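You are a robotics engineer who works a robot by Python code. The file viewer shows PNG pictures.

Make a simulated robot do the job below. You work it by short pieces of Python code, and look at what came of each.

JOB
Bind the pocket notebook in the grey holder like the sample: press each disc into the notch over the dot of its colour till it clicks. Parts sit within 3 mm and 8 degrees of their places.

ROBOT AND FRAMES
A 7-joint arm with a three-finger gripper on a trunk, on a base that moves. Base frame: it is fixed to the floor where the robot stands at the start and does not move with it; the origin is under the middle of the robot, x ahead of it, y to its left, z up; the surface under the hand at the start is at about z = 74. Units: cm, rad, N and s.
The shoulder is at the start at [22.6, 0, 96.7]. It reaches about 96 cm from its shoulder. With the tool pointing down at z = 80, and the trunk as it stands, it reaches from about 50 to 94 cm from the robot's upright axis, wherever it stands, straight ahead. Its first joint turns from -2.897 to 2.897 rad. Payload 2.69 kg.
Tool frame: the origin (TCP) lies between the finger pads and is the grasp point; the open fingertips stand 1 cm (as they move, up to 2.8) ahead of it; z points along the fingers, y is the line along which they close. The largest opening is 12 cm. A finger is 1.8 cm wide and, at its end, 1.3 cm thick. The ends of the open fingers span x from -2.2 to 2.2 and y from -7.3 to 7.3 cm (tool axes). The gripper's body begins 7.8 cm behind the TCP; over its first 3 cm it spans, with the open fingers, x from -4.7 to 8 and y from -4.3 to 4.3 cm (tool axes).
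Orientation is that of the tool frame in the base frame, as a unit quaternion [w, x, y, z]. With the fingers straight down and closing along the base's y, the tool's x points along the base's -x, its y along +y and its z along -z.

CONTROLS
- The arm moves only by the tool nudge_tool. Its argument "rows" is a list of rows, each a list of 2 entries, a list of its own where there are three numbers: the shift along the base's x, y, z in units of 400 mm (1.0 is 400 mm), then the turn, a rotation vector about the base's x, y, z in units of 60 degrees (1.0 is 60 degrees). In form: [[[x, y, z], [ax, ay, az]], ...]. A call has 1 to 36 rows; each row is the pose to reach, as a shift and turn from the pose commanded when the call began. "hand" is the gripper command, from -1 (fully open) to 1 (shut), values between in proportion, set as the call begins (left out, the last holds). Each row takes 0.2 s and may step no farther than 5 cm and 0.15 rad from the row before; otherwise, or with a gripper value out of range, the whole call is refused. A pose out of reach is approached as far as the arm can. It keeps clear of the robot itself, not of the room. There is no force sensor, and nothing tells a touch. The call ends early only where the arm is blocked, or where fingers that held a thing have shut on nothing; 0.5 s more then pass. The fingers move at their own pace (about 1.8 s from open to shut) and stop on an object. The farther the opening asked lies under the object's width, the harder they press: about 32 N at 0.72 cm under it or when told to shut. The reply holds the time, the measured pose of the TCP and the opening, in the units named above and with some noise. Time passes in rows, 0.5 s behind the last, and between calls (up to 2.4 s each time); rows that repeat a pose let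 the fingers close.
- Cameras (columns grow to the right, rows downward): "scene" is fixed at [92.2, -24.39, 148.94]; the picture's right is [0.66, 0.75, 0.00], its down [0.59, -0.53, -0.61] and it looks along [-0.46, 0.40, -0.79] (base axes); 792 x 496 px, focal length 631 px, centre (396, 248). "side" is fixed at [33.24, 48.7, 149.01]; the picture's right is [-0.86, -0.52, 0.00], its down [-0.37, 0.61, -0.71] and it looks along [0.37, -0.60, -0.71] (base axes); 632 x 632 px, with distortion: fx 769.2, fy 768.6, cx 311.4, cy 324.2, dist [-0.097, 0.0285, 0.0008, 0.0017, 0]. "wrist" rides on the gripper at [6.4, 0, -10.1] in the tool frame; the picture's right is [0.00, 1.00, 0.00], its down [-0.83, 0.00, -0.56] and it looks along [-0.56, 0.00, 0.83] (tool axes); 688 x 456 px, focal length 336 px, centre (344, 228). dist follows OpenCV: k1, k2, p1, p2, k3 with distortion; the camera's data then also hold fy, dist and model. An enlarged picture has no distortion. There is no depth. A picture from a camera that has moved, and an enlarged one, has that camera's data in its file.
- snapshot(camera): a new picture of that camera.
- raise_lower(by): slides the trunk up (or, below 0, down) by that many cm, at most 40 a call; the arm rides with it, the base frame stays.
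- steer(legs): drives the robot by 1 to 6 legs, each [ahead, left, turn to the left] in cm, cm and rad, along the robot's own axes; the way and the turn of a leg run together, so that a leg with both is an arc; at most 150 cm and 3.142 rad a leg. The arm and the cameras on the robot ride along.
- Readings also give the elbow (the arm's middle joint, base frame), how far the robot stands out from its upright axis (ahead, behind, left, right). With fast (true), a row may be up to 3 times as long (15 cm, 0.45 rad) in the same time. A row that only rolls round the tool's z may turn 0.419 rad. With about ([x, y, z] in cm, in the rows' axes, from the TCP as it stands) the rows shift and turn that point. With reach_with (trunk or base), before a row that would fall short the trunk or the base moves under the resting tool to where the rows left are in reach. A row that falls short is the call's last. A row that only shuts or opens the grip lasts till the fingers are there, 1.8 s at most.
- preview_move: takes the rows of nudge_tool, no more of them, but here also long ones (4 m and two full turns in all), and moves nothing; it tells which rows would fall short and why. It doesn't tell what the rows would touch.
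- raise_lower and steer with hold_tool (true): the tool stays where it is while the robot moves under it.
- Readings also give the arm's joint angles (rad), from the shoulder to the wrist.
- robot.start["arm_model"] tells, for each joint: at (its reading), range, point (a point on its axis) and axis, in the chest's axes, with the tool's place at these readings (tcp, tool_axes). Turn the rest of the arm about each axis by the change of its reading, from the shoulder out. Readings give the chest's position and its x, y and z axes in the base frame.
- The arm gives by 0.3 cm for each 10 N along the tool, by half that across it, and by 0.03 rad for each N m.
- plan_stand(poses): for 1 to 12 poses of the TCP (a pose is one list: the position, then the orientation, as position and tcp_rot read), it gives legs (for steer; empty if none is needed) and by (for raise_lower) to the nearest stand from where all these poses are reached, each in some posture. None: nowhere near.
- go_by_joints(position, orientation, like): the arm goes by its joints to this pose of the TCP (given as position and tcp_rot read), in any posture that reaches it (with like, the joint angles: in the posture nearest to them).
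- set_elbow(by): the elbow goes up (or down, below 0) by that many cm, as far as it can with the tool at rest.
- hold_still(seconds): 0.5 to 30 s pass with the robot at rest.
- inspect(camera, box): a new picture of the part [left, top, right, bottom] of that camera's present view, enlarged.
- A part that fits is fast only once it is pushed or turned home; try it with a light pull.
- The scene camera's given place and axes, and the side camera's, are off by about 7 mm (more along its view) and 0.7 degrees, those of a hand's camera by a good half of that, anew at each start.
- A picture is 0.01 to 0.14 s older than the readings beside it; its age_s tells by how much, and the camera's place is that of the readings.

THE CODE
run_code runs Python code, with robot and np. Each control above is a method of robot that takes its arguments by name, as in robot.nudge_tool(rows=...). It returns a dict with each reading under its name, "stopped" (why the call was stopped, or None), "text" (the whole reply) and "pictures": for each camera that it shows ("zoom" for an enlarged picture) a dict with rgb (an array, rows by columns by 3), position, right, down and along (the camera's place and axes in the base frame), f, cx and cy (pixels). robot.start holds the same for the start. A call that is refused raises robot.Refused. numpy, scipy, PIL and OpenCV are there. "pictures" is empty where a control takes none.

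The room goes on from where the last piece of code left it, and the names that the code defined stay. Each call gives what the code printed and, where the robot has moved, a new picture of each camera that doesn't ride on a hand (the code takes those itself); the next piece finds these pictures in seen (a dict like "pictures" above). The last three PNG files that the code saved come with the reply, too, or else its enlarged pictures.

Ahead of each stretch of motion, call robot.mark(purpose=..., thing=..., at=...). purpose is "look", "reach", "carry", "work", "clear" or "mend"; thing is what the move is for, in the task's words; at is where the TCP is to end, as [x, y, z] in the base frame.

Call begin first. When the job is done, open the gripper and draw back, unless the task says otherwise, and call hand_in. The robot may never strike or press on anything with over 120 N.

Request:
begin()

```text
The code runs in /workdir/runs/start0.
clock: 0.0
position: [50.84, 11.93, 102.98]
tcp_rot: [0.0, 0.0, 1.0, 0.0]
grip_width: 11.98
joint angles: [0.73, 1.895, -0.852, 2.068, -0.89, 1.977, -1.532]
elbow: [49.13, -20.53, 110.49]
trunk travel left (down, up): [-54.4, 6.9]
robot x, y, heading: [0.37, -0.08, -0.0]
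stands out: [57.8, 30.6, 30.6, 30.6]
chest position: [12.53, 0.04, 96.72]
chest axes: [[1.0, 0.0, 0.0], [0.0, 1.0, 0.0], [0.0, 0.0, 1.0]]
at 0 s; pictures: scene, side
```

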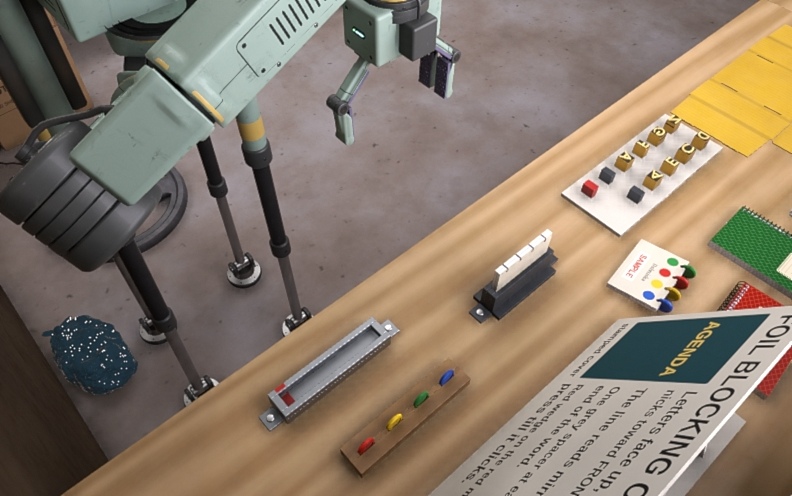

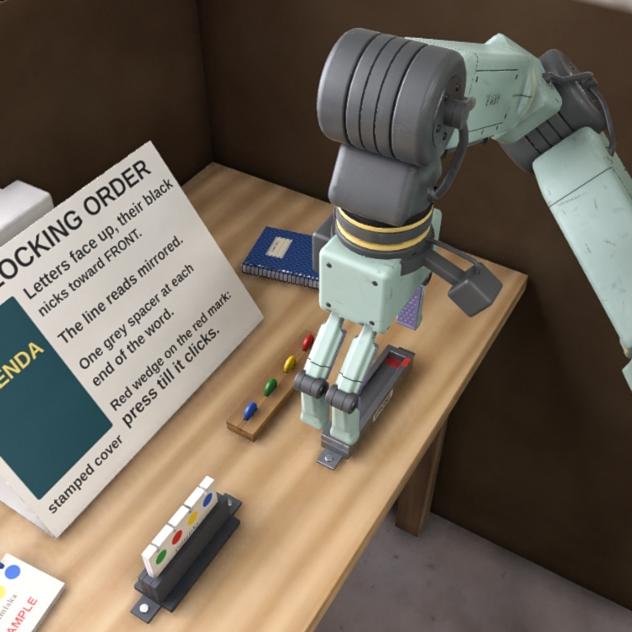

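```python
from PIL import Image
print(robot.start.keys())
print({k:v for k,v in robot.start.items() if k not in ('pictures',)})
def sv(p,name): Image.fromarray(p['rgb']).save(name)
z1=robot.inspect(camera='side',box=[120,460,260,630])['pictures']['zoom']; sv(z1,'a.png')
z2=robot.inspect(camera='scene',box=[590,225,715,325])['pictures']['zoom']; sv(z2,'b.png')
z3=robot.inspect(camera='scene',box=[455,215,575,330])['pictures']['zoom']; sv(z3,'c.png')
print({k:v for k,v in z1.items() if k!='rgb'}, z1['rgb'].shape)
```

```text
dict_keys(['stopped', 'text', 'clock', 'position', 'tcp_rot', 'grip_width', 'joint angles', 'elbow', 'trunk travel left (down, up)', 'robot x, y, heading', 'stands out', 'chest position', 'chest axes', 'pictures', 'arm_model'])
{'stopped': None, 'text': 'clock: 0.0\nposition: [50.84, 11.93, 102.98]\ntcp_rot: [0.0, 0.0, 1.0, 0.0]\ngrip_width: 11.98\njoint angles: [0.73, 1.895, -0.852, 2.068, -0.89, 1.977, -1.532]\nelbow: [49.13, -20.53, 110.49]\ntrunk travel left (down, up): [-54.4, 6.9]\nrobot x, y, heading: [0.37, -0.08, -0.0]\nstands out: [57.8, 30.6, 30.6, 30.6]\nchest position: [12.53, 0.04, 96.72]\nchest axes: [[1.0, 0.0, 0.0], [0.0, 1.0, 0.0], [0.0, 0.0, 1.0]]', 'clock': 0.0, 'position': [50.84, 11.93, 102.98], 'tcp_rot': [0.0, 0.0, 1.0, 0.0], 'grip_width': 11.98, 'joint angles': [0.73, 1.895, -0.852, 2.068, -0.89, 1.977, -1.532], 'elbow': [49.13, -20.53, 110.49], 'trunk travel left (down, up)': [-54.4, 6.9], 'robot x, y, heading': [0.37, -0.08, -0.0], 'stands out': [57.8, 30.6, 30.6, 30.6], 'chest position': [12.53, 0.04, 96.72], 'chest axes': [[1.0, 0.0, 0.0], [0.0, 1.0, 0.0], [0.0, 0.0, 1.0]], 'arm_model': {'at': [0.72937, 1.89578, -0.85207, 2.06909, -0.88959, 1.97728, -1.5331], 'range': [[-2.86234, 2.86234], [-1.15192, 2.16421], [-2.56563, 2.56563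], [0.03491, 2.56563], [-2.86234, 2.86234], [-2.00713, 2.00713], [-3.00197, 3.00197]], 'point': [[10.0, 0.0, 10.0], [10.0, 0.0, 0.0], [17.63, -6.82, 3.45], [36.65, -20.26, 13.7], [39.02, -10.46, 20.29], [38.17, 12.01, 29.98], [38.17, 12.01, 22.98]], 'axis': [[0.0, 0.0, -1.0], [-0.6663, -0.7456, 0.0], [0.7066, -0.6315, 0.3193], [-0.6179, -0.3309, 0.7132], [-0.0349, 0.9178, 0.3955], [-0.9993, -0.0378, -0.0004], [0.0004, 0.0002, -1.0]], 'slides': [False, False, False, False, False, False, False], 'tcp': [38.18, 12.01, 6.44], 'tool_axes': [[-1.0, -0.0001, -0.0004], [-0.0001, 1.0, 0.0002], [0.0004, 0.0002, -1.0]]}}
{'position': array([ 33.24,  48.7 , 149.01]), 'right': array([-0.8552, -0.5182,  0.    ]), 'down': array([-0.3674,  0.6064, -0.7052]), 'along': array([ 0.3655, -0.6031, -0.709 ]), 'f': 2760.2, 'cx': 759.7, 'cy': -489.3, 'age_s': 0.045} (632, 632, 3)
at 0 s; pictures: a.png, b.png, c.png
```

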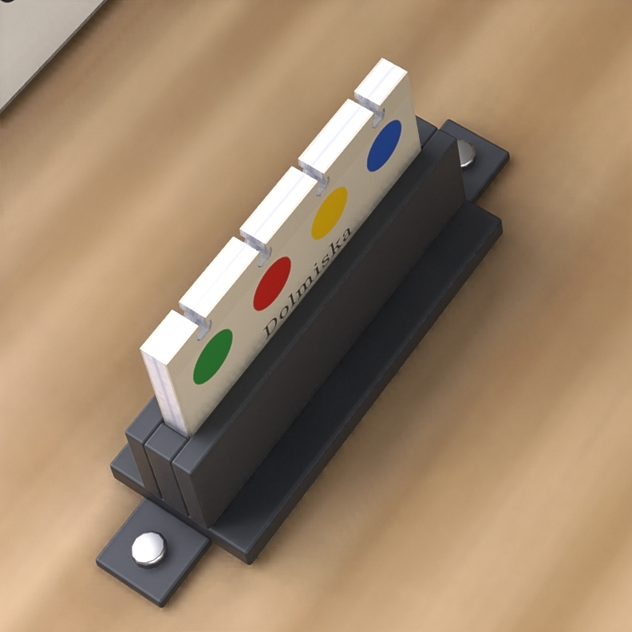

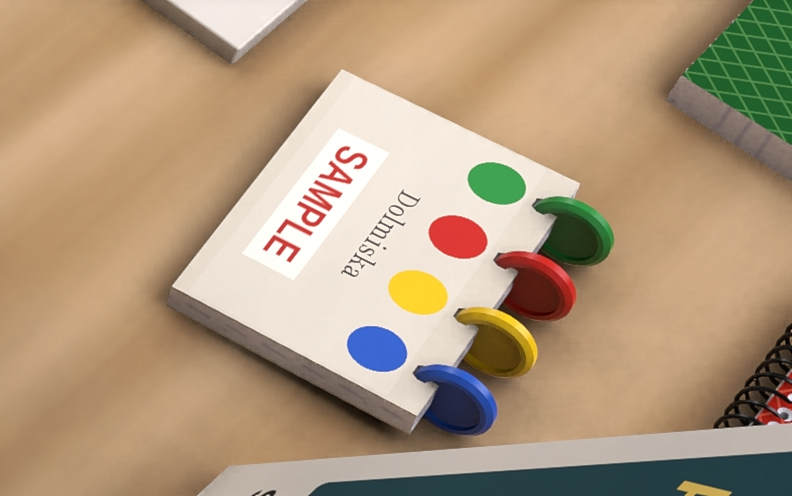

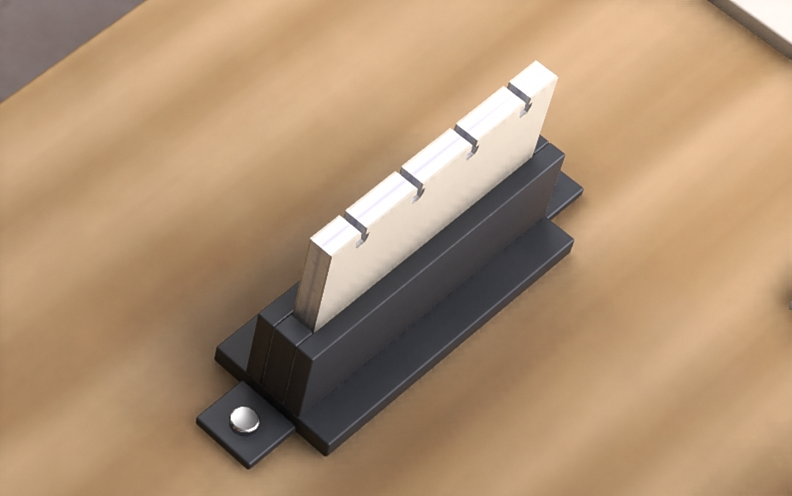

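```python
z4=robot.inspect(camera='side',box=[215,325,335,445])['pictures']['zoom']; sv(z4,'a.png')
z5=robot.inspect(camera='scene',box=[325,350,485,480])['pictures']['zoom']; sv(z5,'b.png')
w0=robot.snapshot(camera='wrist')['pictures']['wrist']; sv(w0,'c.png')
print({k:v for k,v in w0.items() if k!='rgb'})
```

```text
{'position': array([ 44.46,  12.09, 113.15]), 'right': array([-5.7e-03,  1.0e+00, -9.0e-04]), 'down': array([0.8316, 0.0053, 0.5554]), 'along': array([ 0.5554,  0.0023, -0.8316]), 'f': 335.6, 'cx': 344.0, 'cy': 228.0, 'age_s': 0.041}
at 0 s; pictures: a.png, b.png, c.png
```

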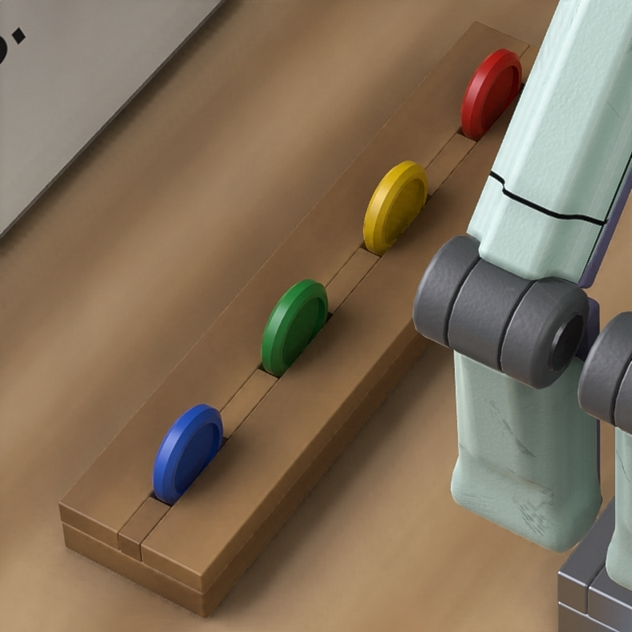

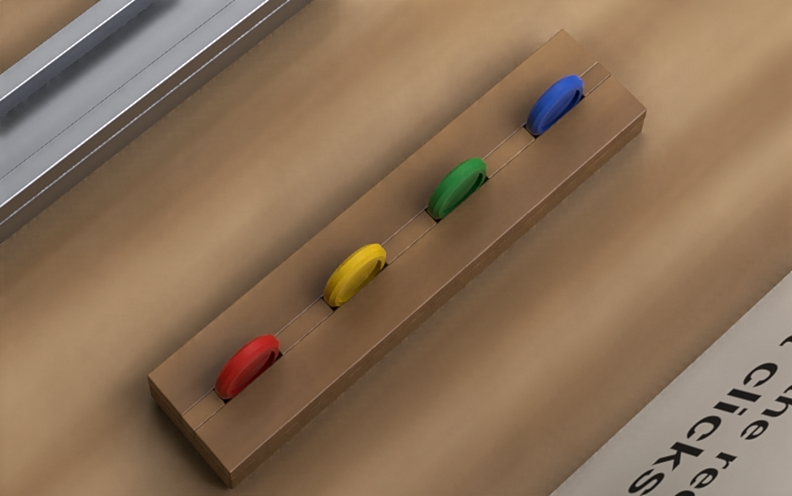

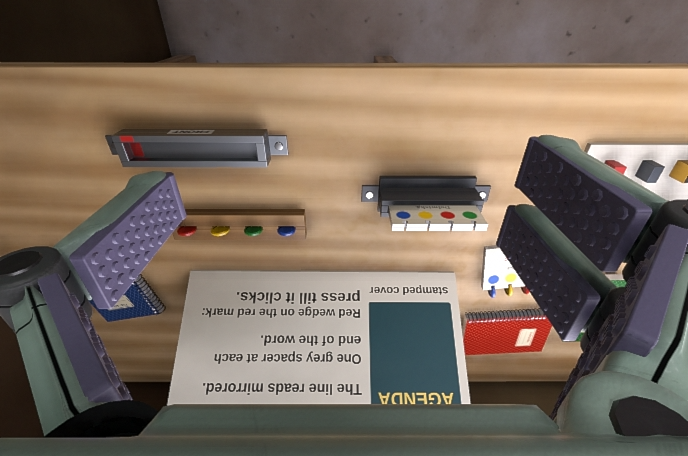

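```python
w1=robot.inspect(camera='wrist',box=[355,155,505,255])['pictures']['zoom']; sv(w1,'a.png')
w2=robot.inspect(camera='wrist',box=[165,175,315,275])['pictures']['zoom']; sv(w2,'b.png')
w3=robot.inspect(camera='wrist',box=[455,235,570,311])['pictures']['zoom']; sv(w3,'c.png')
for w in (w1,w2,w3): print({k:v for k,v in w.items() if k!='rgb'})
```

```text
{'position': array([ 44.46,  12.09, 113.15]), 'right': array([-5.7e-03,  1.0e+00, -9.0e-04]), 'down': array([0.8316, 0.0053, 0.5554]), 'along': array([ 0.5554,  0.0023, -0.8316]), 'f': 1530.3, 'cx': -48.2, 'cy': 332.9, 'age_s': 0.041}
{'position': array([ 44.46,  12.09, 113.15]), 'right': array([-5.7e-03,  1.0e+00, -9.0e-04]), 'down': array([0.8316, 0.0053, 0.5554]), 'along': array([ 0.5554,  0.0023, -0.8316]), 'f': 1530.3, 'cx': 818.2, 'cy': 241.7, 'age_s': 0.041}
{'position': array([ 44.46,  12.09, 113.15]), 'right': array([-5.7e-03,  1.0e+00, -9.0e-04]), 'down': array([0.8316, 0.0053, 0.5554]), 'along': array([ 0.5554,  0.0023, -0.8316]), 'f': 2007.8, 'cx': -664.1, 'cy': -41.2, 'age_s': 0.041}
at 0 s; pictures: a.png, b.png, c.png
```

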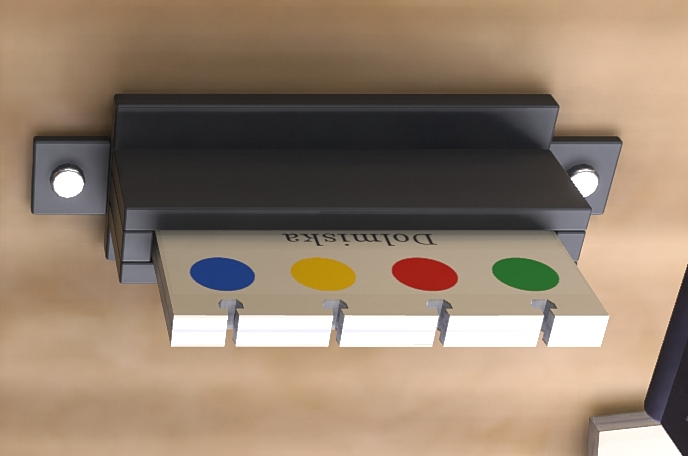

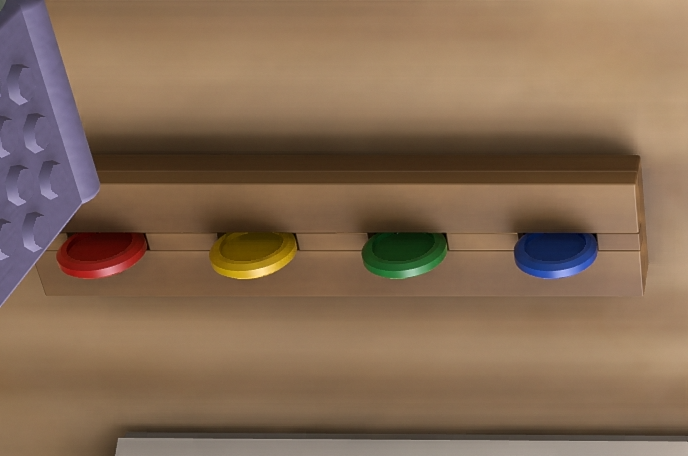

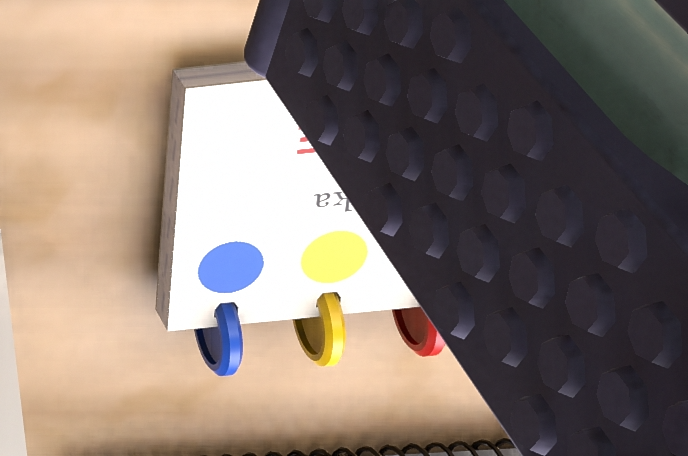

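```python
def ray(p,u,v):
    d=p['along']+p['right']*(u-p['cx'])/p['f']+p['down']*(v-p['cy'])/p['f']
    return np.array(p['position'],float), d/np.linalg.norm(d)
def proj(p,X):
    d=np.array(X,float)-p['position']
    return np.array([p['cx']+p['f']*(d@p['right'])/(d@p['along']), p['cy']+p['f']*(d@p['down'])/(d@p['along'])]).T
def tri(obs):
    A=np.zeros((3,3));b=np.zeros(3)
    for p,u,v in obs:
        o,d=ray(p,u,v);M=np.eye(3)-np.outer(d,d);A+=M;b+=M@o
    X=np.linalg.solve(A,b)
    res=[np.linalg.norm(np.cross(X-ray(p,u,v)[0],ray(p,u,v)[1])) for p,u,v in obs]
    return X.round(2),np.round(res,2)
def onz(p,u,v,z):
    o,d=ray(p,u,v);return o+d*(z-o[2])/d[2]
# notebook top corners
print('x-,y-',tri([(z1,406,71),(z3,310.5,237.5),(w1,173,316)]))
print('x+,y-',tri([(z1,384,58.5),(z3,331,254),(w1,171,346)]))
print('x-,y+',tri([(z1,165,366),(z3,536,61),(w1,608,316)]))
print('x+,y+',tri([(z1,141,349),(z3,557.5,76),(w1,602,346)]))
print('screw y-',tri([(z3,244,418),(w1,68,183)]))
print('screw y+',tri([(z1,149,548),(w1,584,183)]))
# rack top corners
print('rack x-,y+',tri([(z4,203,579),(z5,563,29),(w2,636,184)]))
print('rack x+,y+',tri([(z4,59,502),(z5,647,110),(w2,643,295)]))
print('rack x+,y-',tri([(z4,476,21),(z5,230,473),(w2,46,295)]))
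print('blue',tri([(z4,188,452),(z5,556,103),(w2,556,250)]))
print('green',tri([(z4,295,327),(z5,458,187),(w2,404,250)]))
print('yellow',tri([(z4,395,207),(z5,355,274),(w2,253,250)]))
print('red',tri([(z4,491,93),(z5,247,366),(w2,102,250)]))
```

```text
x-,y- (array([64.71, 16.94, 82.31]), array([0.59, 0.39, 0.58]))
x+,y- (array([65.53, 16.95, 82.33]), array([0.62, 0.41, 0.59]))
x-,y+ (array([64.68, 27.39, 82.29]), array([0.52, 0.45, 0.6 ]))
x+,y+ (array([65.52, 27.39, 82.35]), array([0.55, 0.47, 0.63]))
screw y- (array([65.28, 15.34, 73.97]), array([0.21, 0.21]))
screw y+ (array([64.16, 29.31, 76.39]), array([0.13, 0.13]))
rack x-,y+ (array([67.59,  6.32, 75.63]), array([0.7 , 0.34, 0.61]))
rack x+,y+ (array([71.57,  6.28, 75.66]), array([0.71, 0.35, 0.64]))
rack x+,y- (array([ 71.61, -11.75,  75.6 ]), array([0.77, 0.3 , 0.56]))
blue (array([69.57,  3.94, 76.24]), array([0.72, 0.34, 0.61]))
green (array([69.59, -0.49, 76.18]), array([0.72, 0.32, 0.57]))
yellow (array([69.61, -4.91, 76.17]), array([0.72, 0.29, 0.57]))
red (array([69.63, -9.35, 76.15]), array([0.73, 0.27, 0.57]))
at 0 s; pictures: none, as the robot has not moved
```

```python
from scipy.spatial.transform import Rotation as Rot
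from scipy.optimize import least_squares
import cv2
sc0=robot.start['pictures']['scene']; sd0=robot.start['pictures']['side']
print({k:v for k,v in sc0.items() if k!='rgb'})
print('sign', onz(w0,191,272,74), onz(w0,455,273,74), onz(sd0,263,318,74), onz(sd0,57,537,74))
print('sign top', tri([(sd0,150,142),(w0,160,450)]))
g1=robot.inspect(camera='scene',box=[305,40,475,150])['pictures']['zoom']; sv(g1,'a.png')
g2=robot.inspect(camera='side',box=[265,315,405,455])['pictures']['zoom']; sv(g2,'b.png')
g3=robot.inspect(camera='side',box=[125,472,231,578])['pictures']['zoom']; sv(g3,'c.png')
for i in range(4):
    r=robot.snapshot(camera='wrist'); print({k:v for k,v in r.items() if k not in('pictures','text')}, {k:v for k,v in r['pictures']['wrist'].items() if k!='rgb'})
```

```text
{'position': array([ 92.2 , -24.39, 148.94]), 'right': array([0.6637, 0.748 , 0.    ]), 'down': array([ 0.5931, -0.5263, -0.6093]), 'along': array([-0.4558,  0.4045, -0.7929]), 'f': 631.2, 'cx': 396.0, 'cy': 248.0, 'age_s': 0.038}
sign [ 78.89450072 -11.29064936  74.        ] [78.8338674  29.34156099 74.        ] [ 78.27620197 -12.66553442  74.        ] [78.59818308 26.80062358 74.        ]
sign top (array([ 97.67, -15.15,  92.32]), array([1.87, 1.87]))
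{'stopped': None, 'taken': ''} {'position': array([ 44.46,  12.09, 113.15]), 'right': array([-5.7e-03,  1.0e+00, -9.0e-04]), 'down': array([0.8316, 0.0053, 0.5554]), 'along': array([ 0.5554,  0.0023, -0.8316]), 'f': 335.6, 'cx': 344.0, 'cy': 228.0, 'age_s': 0.041}
{'stopped': None, 'taken': ''} {'position': array([ 44.46,  12.09, 113.15]), 'right': array([-5.7e-03,  1.0e+00, -9.0e-04]), 'down': array([0.8316, 0.0053, 0.5554]), 'along': array([ 0.5554,  0.0023, -0.8316]), 'f': 335.6, 'cx': 344.0, 'cy': 228.0, 'age_s': 0.041}
{'stopped': None, 'taken': ''} {'position': array([ 44.46,  12.09, 113.15]), 'right': array([-5.7e-03,  1.0e+00, -9.0e-04]), 'down': array([0.8316, 0.0053, 0.5554]), 'along': array([ 0.5554,  0.0023, -0.8316]), 'f': 335.6, 'cx': 344.0, 'cy': 228.0, 'age_s': 0.041}
{'stopped': None, 'taken': ''} {'position': array([ 44.46,  12.09, 113.15]), 'right': array([-5.7e-03,  1.0e+00, -9.0e-04]), 'down': array([0.8316, 0.0053, 0.5554]), 'along': array([ 0.5554,  0.0023, -0.8316]), 'f': 335.6, 'cx': 344.0, 'cy': 228.0, 'age_s': 0.041}
at 0 s; pictures: a.png, b.png, c.png
```

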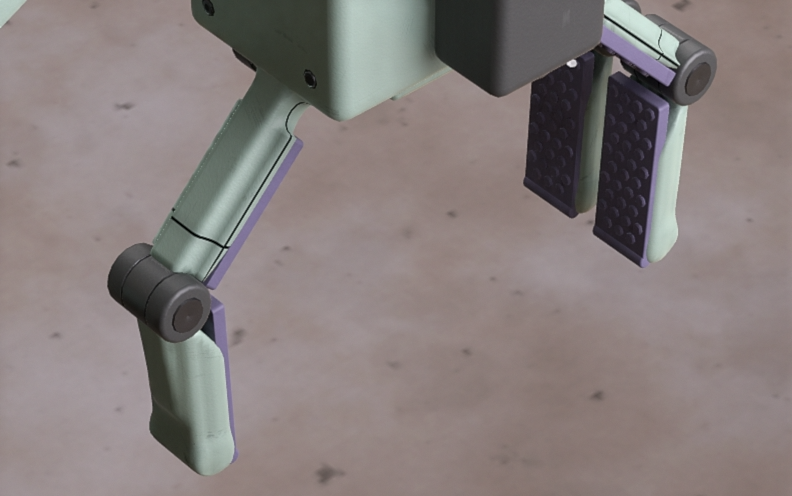

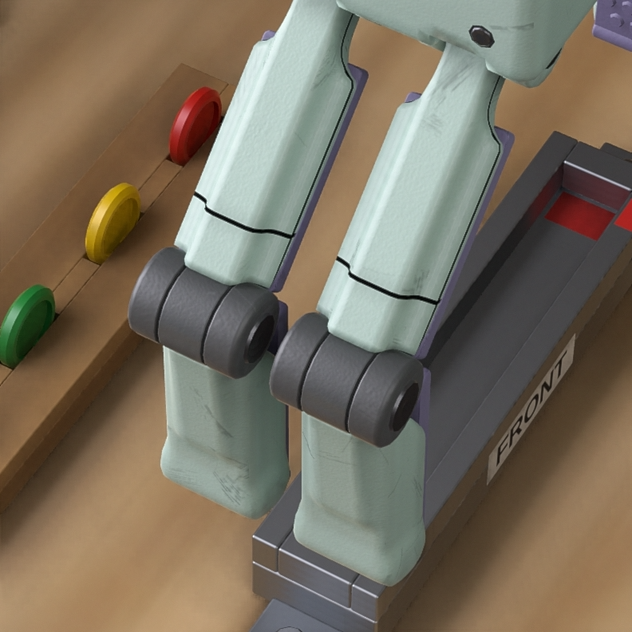

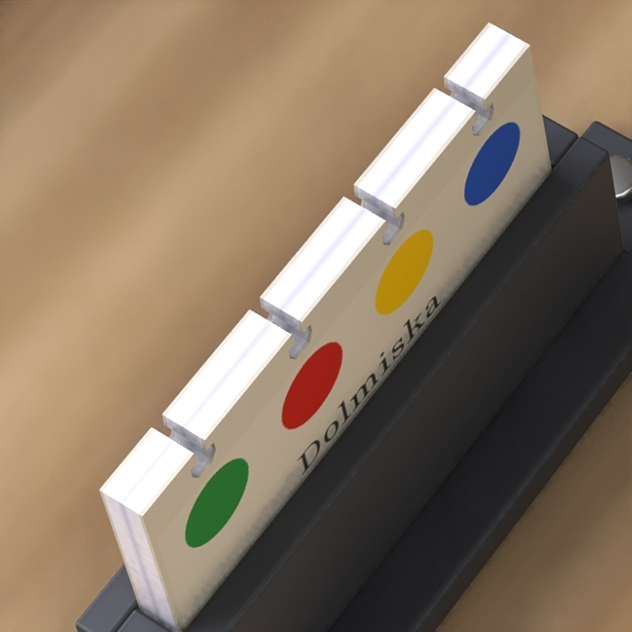

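```python
from scipy.ndimage import map_coordinates, gaussian_filter
s1=robot.inspect(camera='scene',box=[452,222,584,305])['pictures']['zoom']
s2=robot.inspect(camera='scene',box=[585,232,717,315])['pictures']['zoom']
# --- views: (picture, camera name, pose id)
def camR(p): 
    M=np.stack([p['right'],p['down'],p['along']],1); U,_,Vt=np.linalg.svd(M); return U@Vt
def corr(p,e,e2=None):
    R=camR(p); q=dict(p); pos=p['position']+R@e[:3]; R2=R@Rot.from_rotvec(e[3:6]).as_matrix()
    if e2 is not None:
        pos=pos+e2[:3]; R2=Rot.from_rotvec(e2[3:6]).as_matrix()@R2
    q['position']=pos; q['right'],q['down'],q['along']=R2.T; return q
P={'scene':np.zeros(6),'side':np.zeros(6),'wrist':np.zeros(6),'w0':np.zeros(6),
   'nb':np.array([65.1,22.17,82.3,0,0.84,10.44,2.5,0.28]), # x,y,ztop,yaw,thick,len,pitch,neck
   'rk':np.array([69.6,-2.72,75.62,0,4.0,18.05])}
SIG={'scene':[.5,.5,.9,.009,.009,.009],'side':[.5,.5,.9,.009,.009,.009],'wrist':[.3,.3,.45,.005,.005,.005],'w0':[.08,.08,.08,.002,.002,.002]}
def loc(o,v):
    c,s=np.cos(o[3]),np.sin(o[3]); v=np.array(v,float)
    return np.stack([o[0]+c*v[...,0]-s*v[...,1],o[1]+s*v[...,0]+c*v[...,1],o[2]+v[...,2]],-1)
def nb_ys(n):
    ys=[-n[5]/2]
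    for i in range(4): ys+= [(i-1.5)*n[6]-n[7]/2,(i-1.5)*n[6]+n[7]/2]
    return ys+[n[5]/2]
def PT(P,key):
    if key[0]=='nb':
        n=P['nb']; return loc(n,[key[1]*n[4]/2,nb_ys(n)[key[2]],key[3] if len(key)>3 else 0])
    if key[0]=='rk':
        r=P['rk']; return loc(r,[key[1]*r[4]/2,key[2]*r[5]/2,key[3] if len(key)>3 else 0])
    return P[key[0]][:3]
def cam(P,v): return corr(v[0],P[v[1]],P[v[2]] if v[2] else None)
V={'g3':(g3,'side',None),'z1':(z1,'side',None),'z4':(z4,'side',None),'z3':(z3,'scene',None),'z5':(z5,'scene',None),'s1':(s1,'scene',None),'w1':(w1,'wrist','w0'),'w2':(w2,'wrist','w0')}
pts=[('g3',('nb',1,0),490,23),('g3',('nb',-1,0),528,45),('g3',('nb',-1,9),141,516),('g3',('nb',1,9),101,491),
('g3',('nb',1,1),445,77),('g3',('nb',1,2),436,89),('g3',('nb',1,7),164,416),('g3',('nb',1,8),153,429),
('z3',('nb',-1,0),310.5,237.5),('w1',('nb',-1,0),173,316),('z3',('nb',1,0),331,254),('w1',('nb',1,0),171,346),
('z3',('nb',-1,9),536,61),('w1',('nb',-1,9),608,316),('z3',('nb',1,9),557.5,76),('w1',('nb',1,9),602,346),
('z4',('rk',-1,1),203,579),('z5',('rk',-1,1),563,29),('w2',('rk',-1,1),636,184),
('z4',('rk',1,1),59,502),('z5',('rk',1,1),647,110),('w2',('rk',1,1),643,295),
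('z4',('rk',1,-1),476,21),('z5',('rk',1,-1),230,473),('w2',('rk',1,-1),46,295),('z5',('rk',-1,-1),148,377)]
edges=[]; extra=[]
def solve(P,wp=1/1.5):
    keys=list(P); sizes=[len(P[k]) for k in keys]
    def un(x):
        Q={};i=0
        for k,s in zip(keys,sizes): Q[k]=x[i:i+s]; i+=s
        return Q
    def res(x):
        Q=un(x); C={k:cam(Q,v) for k,v in V.items()}; r=[]
        for vn,key,u,v in pts: r.append((proj(C[vn],PT(Q,key))-[u,v])*wp)
        for vn,k1,k2,uv in edges:
            a,b=proj(C[vn],PT(Q,k1)),proj(C[vn],PT(Q,k2)); t=(b-a)/np.linalg.norm(b-a)
            r.append((uv-a)@np.array([-t[1],t[0]])/0.7)
        for f in extra: r.append(np.atleast_1d(f(Q,C)))
        for k in SIG: r.append(Q[k]/np.array(SIG[k]))
        return np.concatenate(r)
    s=least_squares(res,np.concatenate([P[k] for k in keys]),loss='soft_l1',f_scale=2,x_scale='jac')
    cov=np.linalg.pinv(s.jac.T@s.jac)
    return un(s.x),un(np.sqrt(np.diag(cov))),s
np.set_printoptions(precision=3,suppress=True,linewidth=160)
P,S,s=solve(P)
for k in P: print(k,P[k],'+-',S[k])
print(s.fun[:2*len(pts)]*1.5)
sv(s1,'a.png'); sv(s2,'b.png')
```

```text
scene [-0.03  -0.109  0.187  0.005  0.    -0.002] +- [0.399 0.431 0.714 0.006 0.005 0.005]
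side [-0.035  0.254 -0.377 -0.004 -0.008 -0.004] +- [0.377 0.389 0.657 0.004 0.004 0.005]
wrist [-0.108  0.078  0.046  0.002 -0.001  0.003] +- [0.267 0.273 0.366 0.005 0.004 0.004]
w0 [ 0.005 -0.008  0.002  0.     0.    -0.   ] +- [0.08  0.079 0.08  0.002 0.002 0.002]
nb [65.04  22.594 82.244  0.003  0.845 10.482  2.537  0.276] +- [0.377 0.334 0.54  0.005 0.021 0.116 0.029 0.026]
rk [69.509 -2.267 75.617  0.002  3.971 18.003] +- [0.419 0.356 0.611 0.005 0.055 0.198]
[ 0.179  0.556  0.614 -0.155  0.102  0.133  0.01  -0.032  0.42   0.314 -0.206 -0.125 -0.359 -0.256 -0.219 -0.213  0.092  0.53   0.734  0.733  0.325  1.105
 -0.024 -0.22   0.044 -0.825  1.007  0.584 -0.744 -0.399 -1.209 -0.36  -0.623 -1.437  0.387  0.367 -1.569 -1.212 -0.186  1.595  0.49  -0.399  0.208  0.205
  0.172 -0.318 -0.176  0.296  0.507  0.139 -0.394 -0.759]
at 0 s; pictures: a.png, b.png
```

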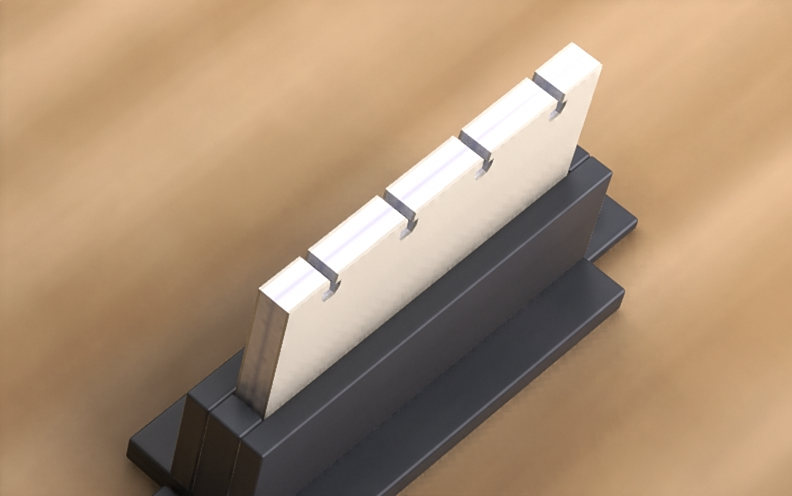

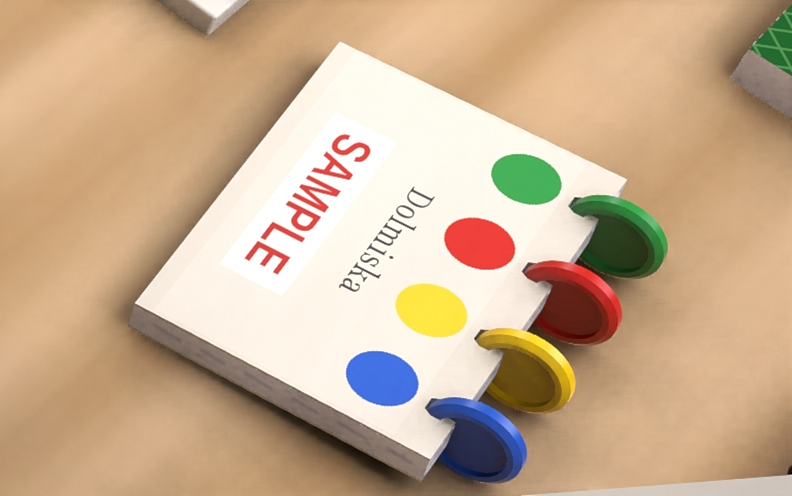

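```python
f1=robot.inspect(camera='wrist',box=[110,155,225,231])['pictures']['zoom']; sv(f1,'a.png')
f2=robot.inspect(camera='wrist',box=[430,125,626,255])['pictures']['zoom']; sv(f2,'b.png')
g4=robot.inspect(camera='scene',box=[330,65,462,148])['pictures']['zoom']; sv(g4,'c.png')
```

```text
at 0 s; pictures: a.png, b.png, c.png
```

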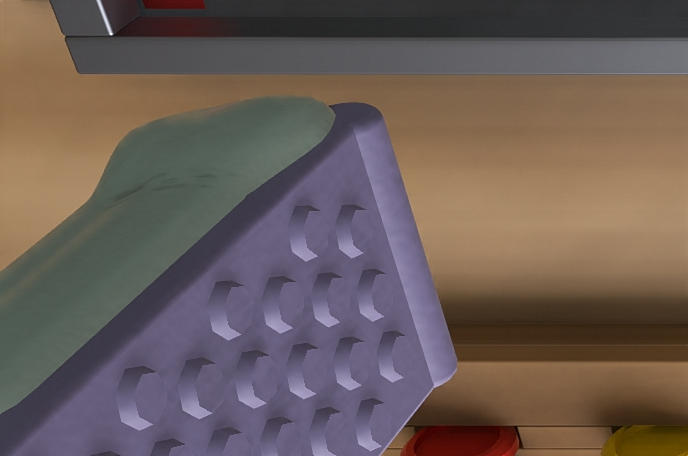

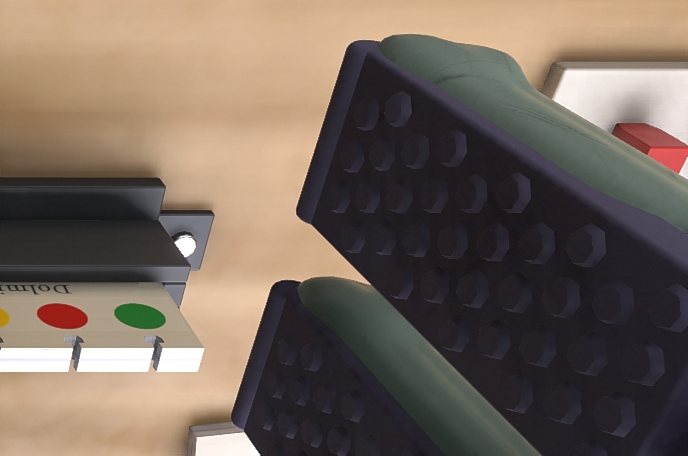

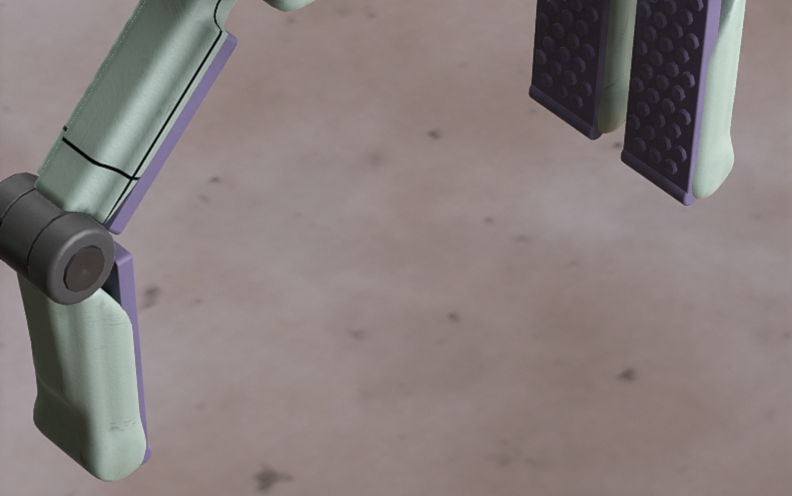

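```python
th=np.arctan2(0.5554,0.8316)
Rm=np.array([[0,1,0],[-np.cos(th),0,-np.sin(th)],[-np.sin(th),0,np.cos(th)]]).T; tm=np.array([6.4,0,-10.1])
def toolpose(p):
    R=camR(p)@Rm.T; return p['position']-R@tm,R
TP={'w0':w0}
print(toolpose(w0))
def toolpt(Q,pid,v):
    t,R=toolpose(corr(TP[pid],np.zeros(6),Q[pid])); return t+np.array(v)@R.T
PT0=PT
def PT(Q,key):
    if key[0]=='f':
        g=Q['tip_'+key[1]]; return toolpt(Q,key[1],[key[2],key[3]*(key[4]/2+g[0]),key[5]+g[1]])
    return PT0(Q,key)
P['tip_w0']=np.zeros(2); SIG['tip_w0']=[.05,.05]
V.update(f1=(f1,'wrist','w0'),f2=(f2,'wrist','w0'),g4=(g4,'scene',None))
def F(x,s): return ('f','w0',x,s,12.0,1.0)
fp=[('f1',F(.9,-1),381,107,8),('f1',F(-.9,-1),459,377,8),('f2',F(2.2,1),349,42,5),('f2',F(.4,1),295,217,5),('f2',F(-.4,1),273,282,5),('f2',F(-2.2,1),229,423,5),
('g4',F(2.2,1),528,95,3),('g4',F(.4,1),594,140,3),('g4',F(-.4,1),621,159,3),('g4',F(-2.2,1),690,207,3),('g4',F(-.9,-1),152,460,4)]
def fres(Q,C): return np.concatenate([(proj(C[vn],PT(Q,k))-[u,v])/s for vn,k,u,v,s in fp])
extra=[fres]
P,S,s=solve(P)
for k in P: print(k,P[k],'+-',S[k])
C={k:cam(P,v) for k,v in V.items()}; print(fres(P,C))
HUE={'red':0,'yellow':24,'green':65,'blue':112}
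def mask(p,col,smin=None):
    h=cv2.cvtColor(cv2.GaussianBlur(p['rgb'],(0,0),0.8),cv2.COLOR_RGB2HSV).astype(int)
    dh=np.abs((h[...,0]-HUE[col]+90)%180-90)
    lim={'red':6,'yellow':6,'green':25,'blue':14}[col]
    m=((dh<=lim)&(h[...,1]>(smin or {'red':120,'yellow':150,'green':70,'blue':90}[col]))).astype(np.uint8)
    return m
def hull(p,col,near,smin=None):
    m=mask(p,col,smin); n,l,st,ce=cv2.connectedComponentsWithStats(m)
    c=[i for i in range(1,n) if st[i,4]>200]; i=min(c,key=lambda i:np.linalg.norm(ce[i]-near))
    return np.argwhere(l==i)[:,::-1].astype(float)
ang=np.linspace(0,2*np.pi,72,endpoint=False)
def discpts(c,n,r=1.2,t=0.45,ch=0.1):
    n=np.array(n,float);n/=np.linalg.norm(n);a=np.cross(n,[0,0,1.]);a/=np.linalg.norm(a);b=np.cross(n,a)
    cir=np.outer(np.cos(ang),a)+np.outer(np.sin(ang),b)
    return np.concatenate([c+cir*rr+n*tt for rr,tt in((r,t/2-ch),(r,-t/2+ch),(r-ch,t/2),(r-ch,-t/2))])
def fit_rack(views,cols=('red','yellow','green','blue')):
    out={}
    for col in cols:
        i=['red','yellow','green','blue'].index(col)
        c0=loc(P['rk'],[0,(i-1.5)*4.4,0.4]); data=[]
        for vn in views:
            p=C[vn]; H=hull(p,col,proj(p,c0)); up=proj(p,c0+[0,0,1])-proj(p,c0); a0=np.arctan2(up[1],up[0])
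            aa=a0+np.linspace(-np.pi,np.pi,48,endpoint=False); D=np.stack([np.cos(aa),np.sin(aa)])
            X=discpts(c0,[1,0,0]); ok=X[(proj(p,X)@D).argmax(0),2]>P['rk'][2]+0.15
            data.append((p,D[:,ok],(H@D[:,ok]).max(0)))
        f=lambda x:np.concatenate([(proj(p,discpts(x[:3],[1,x[5],x[6]],x[3],x[4]))@D).max(0)-h for p,D,h in data])
        o=least_squares(f,[*c0,1.2,.45,0,0],loss='soft_l1'); out[col]=o.x; print(col,o.x,np.std(o.fun).round(2))
    return out
DR=fit_rack(['z4','z5','w2'])
```

```text
(array([ 50.86 ,  12.117, 103.05 ]), array([[-1.   , -0.006,  0.   ],
       [-0.006,  1.   , -0.001],
       [ 0.   , -0.001, -1.   ]]))
scene [ 0.072 -0.008  0.759  0.002  0.004 -0.005] +- [0.299 0.333 0.545 0.005 0.004 0.003]
side [-0.16   0.265  0.119 -0.005 -0.012 -0.004] +- [0.345 0.352 0.45  0.004 0.004 0.005]
wrist [-0.067  0.326  0.571  0.002  0.     0.001] +- [0.055 0.063 0.088 0.004 0.003 0.002]
w0 [ 0.    -0.009  0.01   0.001  0.    -0.001] +- [0.079 0.079 0.08  0.002 0.002 0.002]
nb [65.411 22.663 82.098  0.004  0.842 10.438  2.527  0.275] +- [0.163 0.147 0.232 0.004 0.02  0.076 0.02  0.026]
rk [69.899 -2.042 75.521  0.004  3.949 17.894] +- [0.211 0.182 0.294 0.004 0.044 0.138]
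tip_w0 [ 0.014 -0.004] +- [0.037 0.05 ]
[-0.238  0.734  0.037 -0.24  -0.055 -0.013 -0.057 -0.287  0.099  0.359  0.372 -0.43   0.436  0.36  -0.326  0.1    0.267  0.424 -0.795 -0.35   0.559 -0.247]
red [69.942 -8.607 76.051  1.161  0.538  0.036  0.02 ] 1.0
yellow [69.925 -4.216 76.099  1.167  0.549  0.024  0.022] 0.83
green [69.915  0.163 76.08   1.145  0.504  0.032  0.022] 0.73
blue [69.909  4.543 76.093  1.13   0.475  0.02   0.037] 0.67
at 0 s; pictures: none, as the robot has not moved
```

```python
cs2=corr(s2,P['scene']); cw3=corr(w3,P['wrist'],P['w0'])
A,r1=tri([(cs2,430,460),(cw3,168,331)]); B,r2=tri([(cs2,135,302),(cw3,186,88)]); print(A,r1,B,r2)
A2=onz(cs2,627,180,A[2]); print(A2,np.linalg.norm(A2-A),np.linalg.norm(A-B))
ey=(A2-A)/np.linalg.norm(A2-A); ex=A-B; ex-=ey*(ex@ey); ex/=np.linalg.norm(ex); ez=np.cross(ex,ey)
im=s2['rgb'].copy()
for i,col in enumerate(['blue','yellow','red','green']):
    c0=A+ey*(1.43+2.525*i)+ex*0.55-ez*0.42; data=[]
    for p in ([cs2,cw3] if i<2 else [cs2]):
        H=hull(p,col,proj(p,c0+ex*.5)); aa=np.linspace(-np.pi,np.pi,48,endpoint=False); D=np.stack([np.cos(aa),np.sin(aa)])
        X=discpts(c0,ey); ok=(X[(proj(p,X)@D).argmax(0)]-A)@ex>0.25
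        data.append((p,D[:,ok],(H@D[:,ok]).max(0)))
    f=lambda x:np.concatenate([(proj(p,discpts(c0+ex*x[0]+ey*x[1]+ez*x[2],ey,x[3],x[4]))@D).max(0)-h for p,D,h in data]+[[x[1]*30]])
    o=least_squares(f,[0,0,0,1.15,.48],loss='soft_l1'); print(col,o.x+[.55,0,0,0,0],o.fun.std())
def Rz(a): return Rot.from_rotvec([0,0,a]).as_matrix()
R0=np.diag([-1.,1,-1])
def quat(R): q=Rot.from_matrix(R).as_quat(); return [q[3],*q[:3]]
cur=np.array([50.85,12.02,103.02])
def prow(p,yaw): return [list((np.array(p)-cur)/40),[0,0,yaw/(np.pi/3)]]
print(robot.preview_move(rows=[prow([69.9,0.16,84],-np.pi/2),prow([69.9,0.16,78.7],-np.pi/2),prow([69.9,0.16,84],-np.pi/2),prow([65.4,26.4,89],0),prow([65.4,26.4,85],0),prow([65.4,26.4,89],0),prow([69.9,-8.6,84],-np.pi/2),prow([69.9,-8.6,78.7],-np.pi/2)])['text'])
```

```text
[81.28 33.46 75.4 ] [0.02 0.02] [73.99 32.42 74.76] [0. 0.]
[79.799 43.783 75.4  ] 10.429126659692995 7.391569522097462
blue [0.393 0.027 0.005 1.232 0.278] 4.877877862046958
yellow [ 0.452  0.02  -0.026  1.183  0.426] 1.8790587166829846
red [ 0.382 -0.     0.035  1.249  0.368] 0.2898750030311344
green [ 0.412 -0.     0.033  1.211  0.362] 0.5953035107500508
every row is in reach
at 0 s; pictures: scene, side
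```

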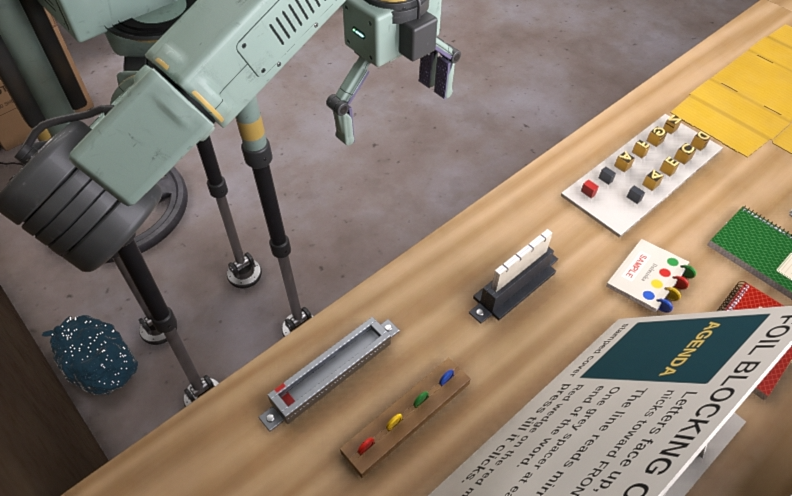

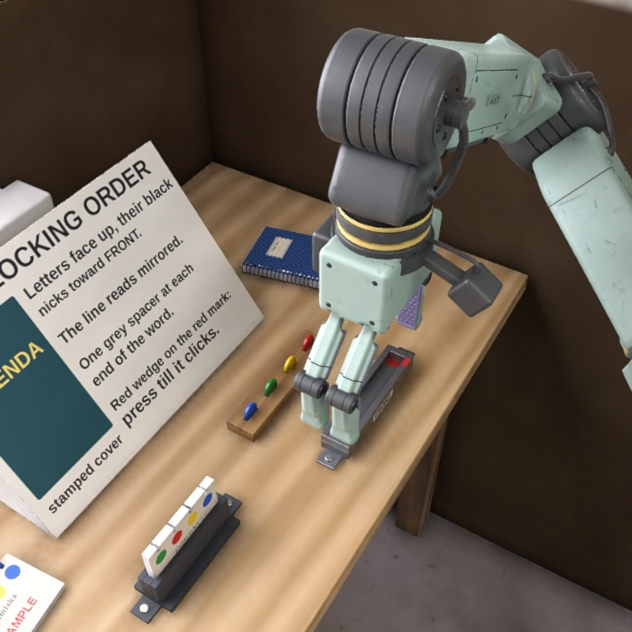

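```python
print('table end',onz(sd0,527,276,74))
cmd=np.array([50.85,12.02,103.02]); cmdR=np.eye(3); LOG=[]
def hand(w): return float(np.clip(1-2*w/12,-1,1))
def send(ps,Rs=None,w=None):
    global cmd,cmdR
    if Rs is None: Rs=[cmdR]*len(ps)
    rows=[[[float(a) for a in (np.array(p)-cmd)/40],[float(a) for a in Rot.from_matrix(R@cmdR.T).as_rotvec()/(np.pi/3)]] for p,R in zip(ps,Rs)]
    r=robot.nudge_tool(rows=rows,**({} if w is None else {'hand':hand(w)}))
    cmd=np.array(ps[-1],float); cmdR=Rs[-1]; LOG.append((cmd.copy(),cmdR.copy(),r))
    print('cmd',cmd,'| stopped',r['stopped']); print(r['text']); return r
def bez(ctrl,s):
    c=np.array(ctrl,float)
    while len(c)>1: c=c[:-1]*(1-s)+c[1:]*s
    return c[0]
def ease(n,a=0.25):
    t=np.linspace(0,1,n*20+1); v=np.minimum(1,np.minimum(t,1-t)/a); s=np.concatenate([[0],np.cumsum((v[1:]+v[:-1])/2)]); return (s/s[-1])[20::20]
YP=-np.pi/2+0.004
tgt=np.array([69.9,0.16,82.5])
robot.mark(purpose='reach',thing='green disc',at=[69.9,0.16,78.9])
ss=ease(15)
r=send([bez([cmd,[68,1.3,97],tgt],s) for s in ss],[Rz(YP*s) for s in ss],w=2.0)
wa=robot.snapshot(camera='wrist')['pictures']['wrist']; sv(wa,'a.png'); print(toolpose(wa))
```

```text
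table end [ 50.031 -40.023  74.   ]
cmd [69.9   0.16 82.5 ] | stopped None
clock: 3.5
position: [69.87, 0.25, 82.5]
tcp_rot: [-0.002, 0.705, 0.709, -0.003]
grip_width: 2.03
joint angles: [0.951, 1.784, -1.484, 1.873, -1.337, 1.593, -0.642]
elbow: [45.9, -26.67, 104.59]
joints allow a turn about the tool's z of: [3.665, -2.269]
trunk travel left (down, up): [-54.4, 6.9]
robot x, y, heading: [0.37, -0.08, -0.0]
stands out: [75.1, 30.6, 30.6, 33.6]
chest position: [12.53, 0.04, 96.74]
chest axes: [[1.0, 0.0, 0.0], [0.0, 1.0, 0.0001], [0.0, -0.0001, 1.0]]
(array([70.091,  0.534, 82.634]), array([[-0.008,  1.   , -0.006],
       [ 1.   ,  0.008, -0.001],
       [-0.001, -0.006, -1.   ]]))
at 3 s; pictures: scene, side, a.png
```

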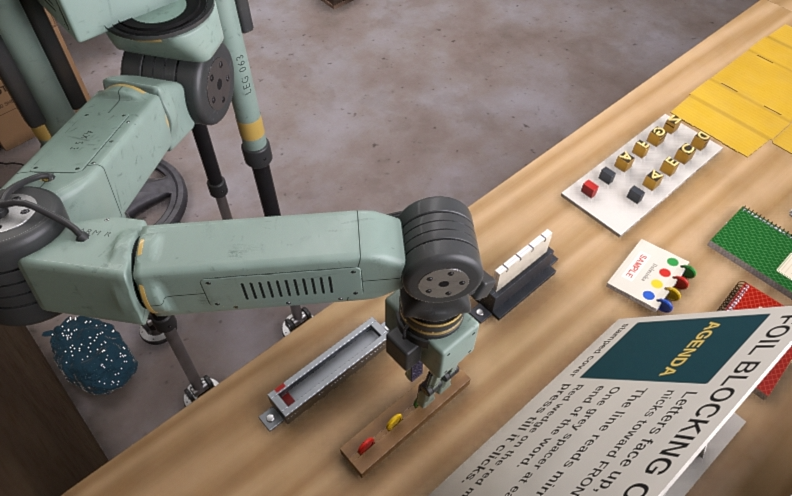

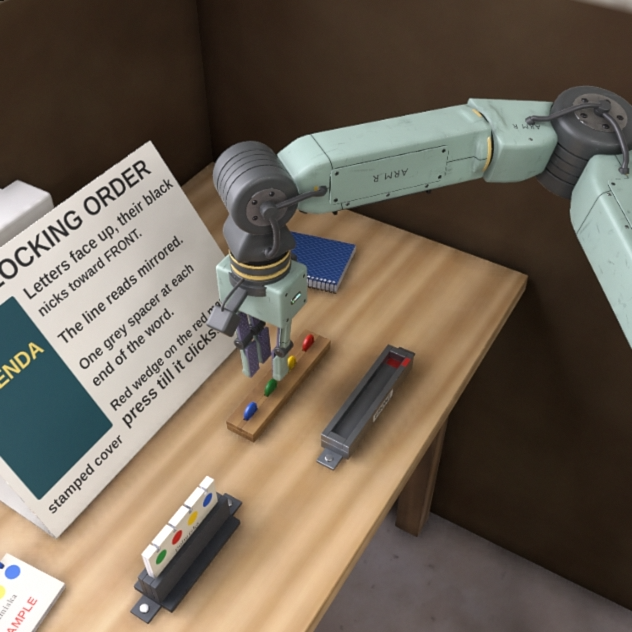

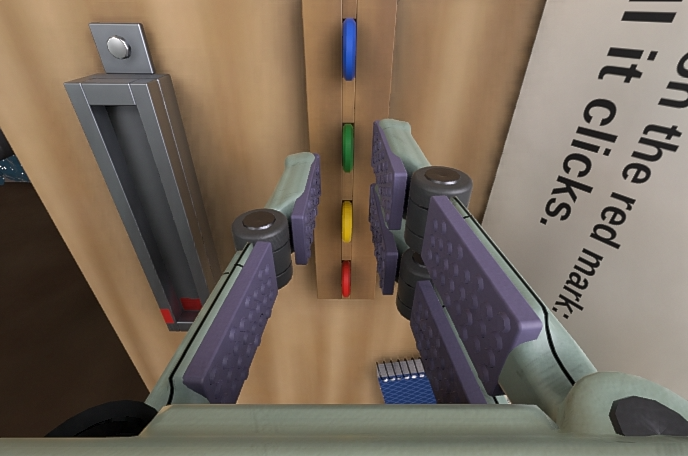

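```python
wa1=robot.inspect(camera='wrist',box=[240,105,450,245])['pictures']['zoom']; sv(wa1,'a.png')
sa=robot.inspect(camera='side',box=[215,325,321,431])['pictures']['zoom']; sv(sa,'b.png')
ca=robot.inspect(camera='scene',box=[365,350,497,433])['pictures']['zoom']; sv(ca,'c.png')
print(toolpose(wa1)[0], {k:v for k,v in wa1.items() if k!='rgb'})
print(r['pictures'].keys())
am=robot.start['arm_model']
def fk(r):
    R=np.eye(3);t=np.zeros(3)
    for q,q0,p,a in zip(r['joint angles'],am['at'],am['point'],am['axis']):
        a=np.array(a)/np.linalg.norm(a);Ri=Rot.from_rotvec(a*(q-q0)).as_matrix();p=np.array(p)
        t=t+R@(p-Ri@p);R=R@Ri
    return R@np.array(am['tcp'])+t+r['chest position'], R@np.array(am['tool_axes']).T
print(fk(r))
```

```text
[70.091  0.534 82.634] {'position': array([70.1 ,  6.94, 92.73]), 'right': array([ 1.   ,  0.008, -0.006]), 'down': array([ 0.01 , -0.831,  0.556]), 'along': array([-0.001, -0.556, -0.831]), 'f': 1093.1, 'cx': 340.7, 'cy': 400.6, 'age_s': 0.034}
dict_keys([])
(array([69.815,  0.35 , 82.568]), array([[-0.005,  1.   , -0.006],
       [ 1.   ,  0.005, -0.001],
       [-0.001, -0.006, -1.   ]]))
at 3 s; pictures: a.png, b.png, c.png
```

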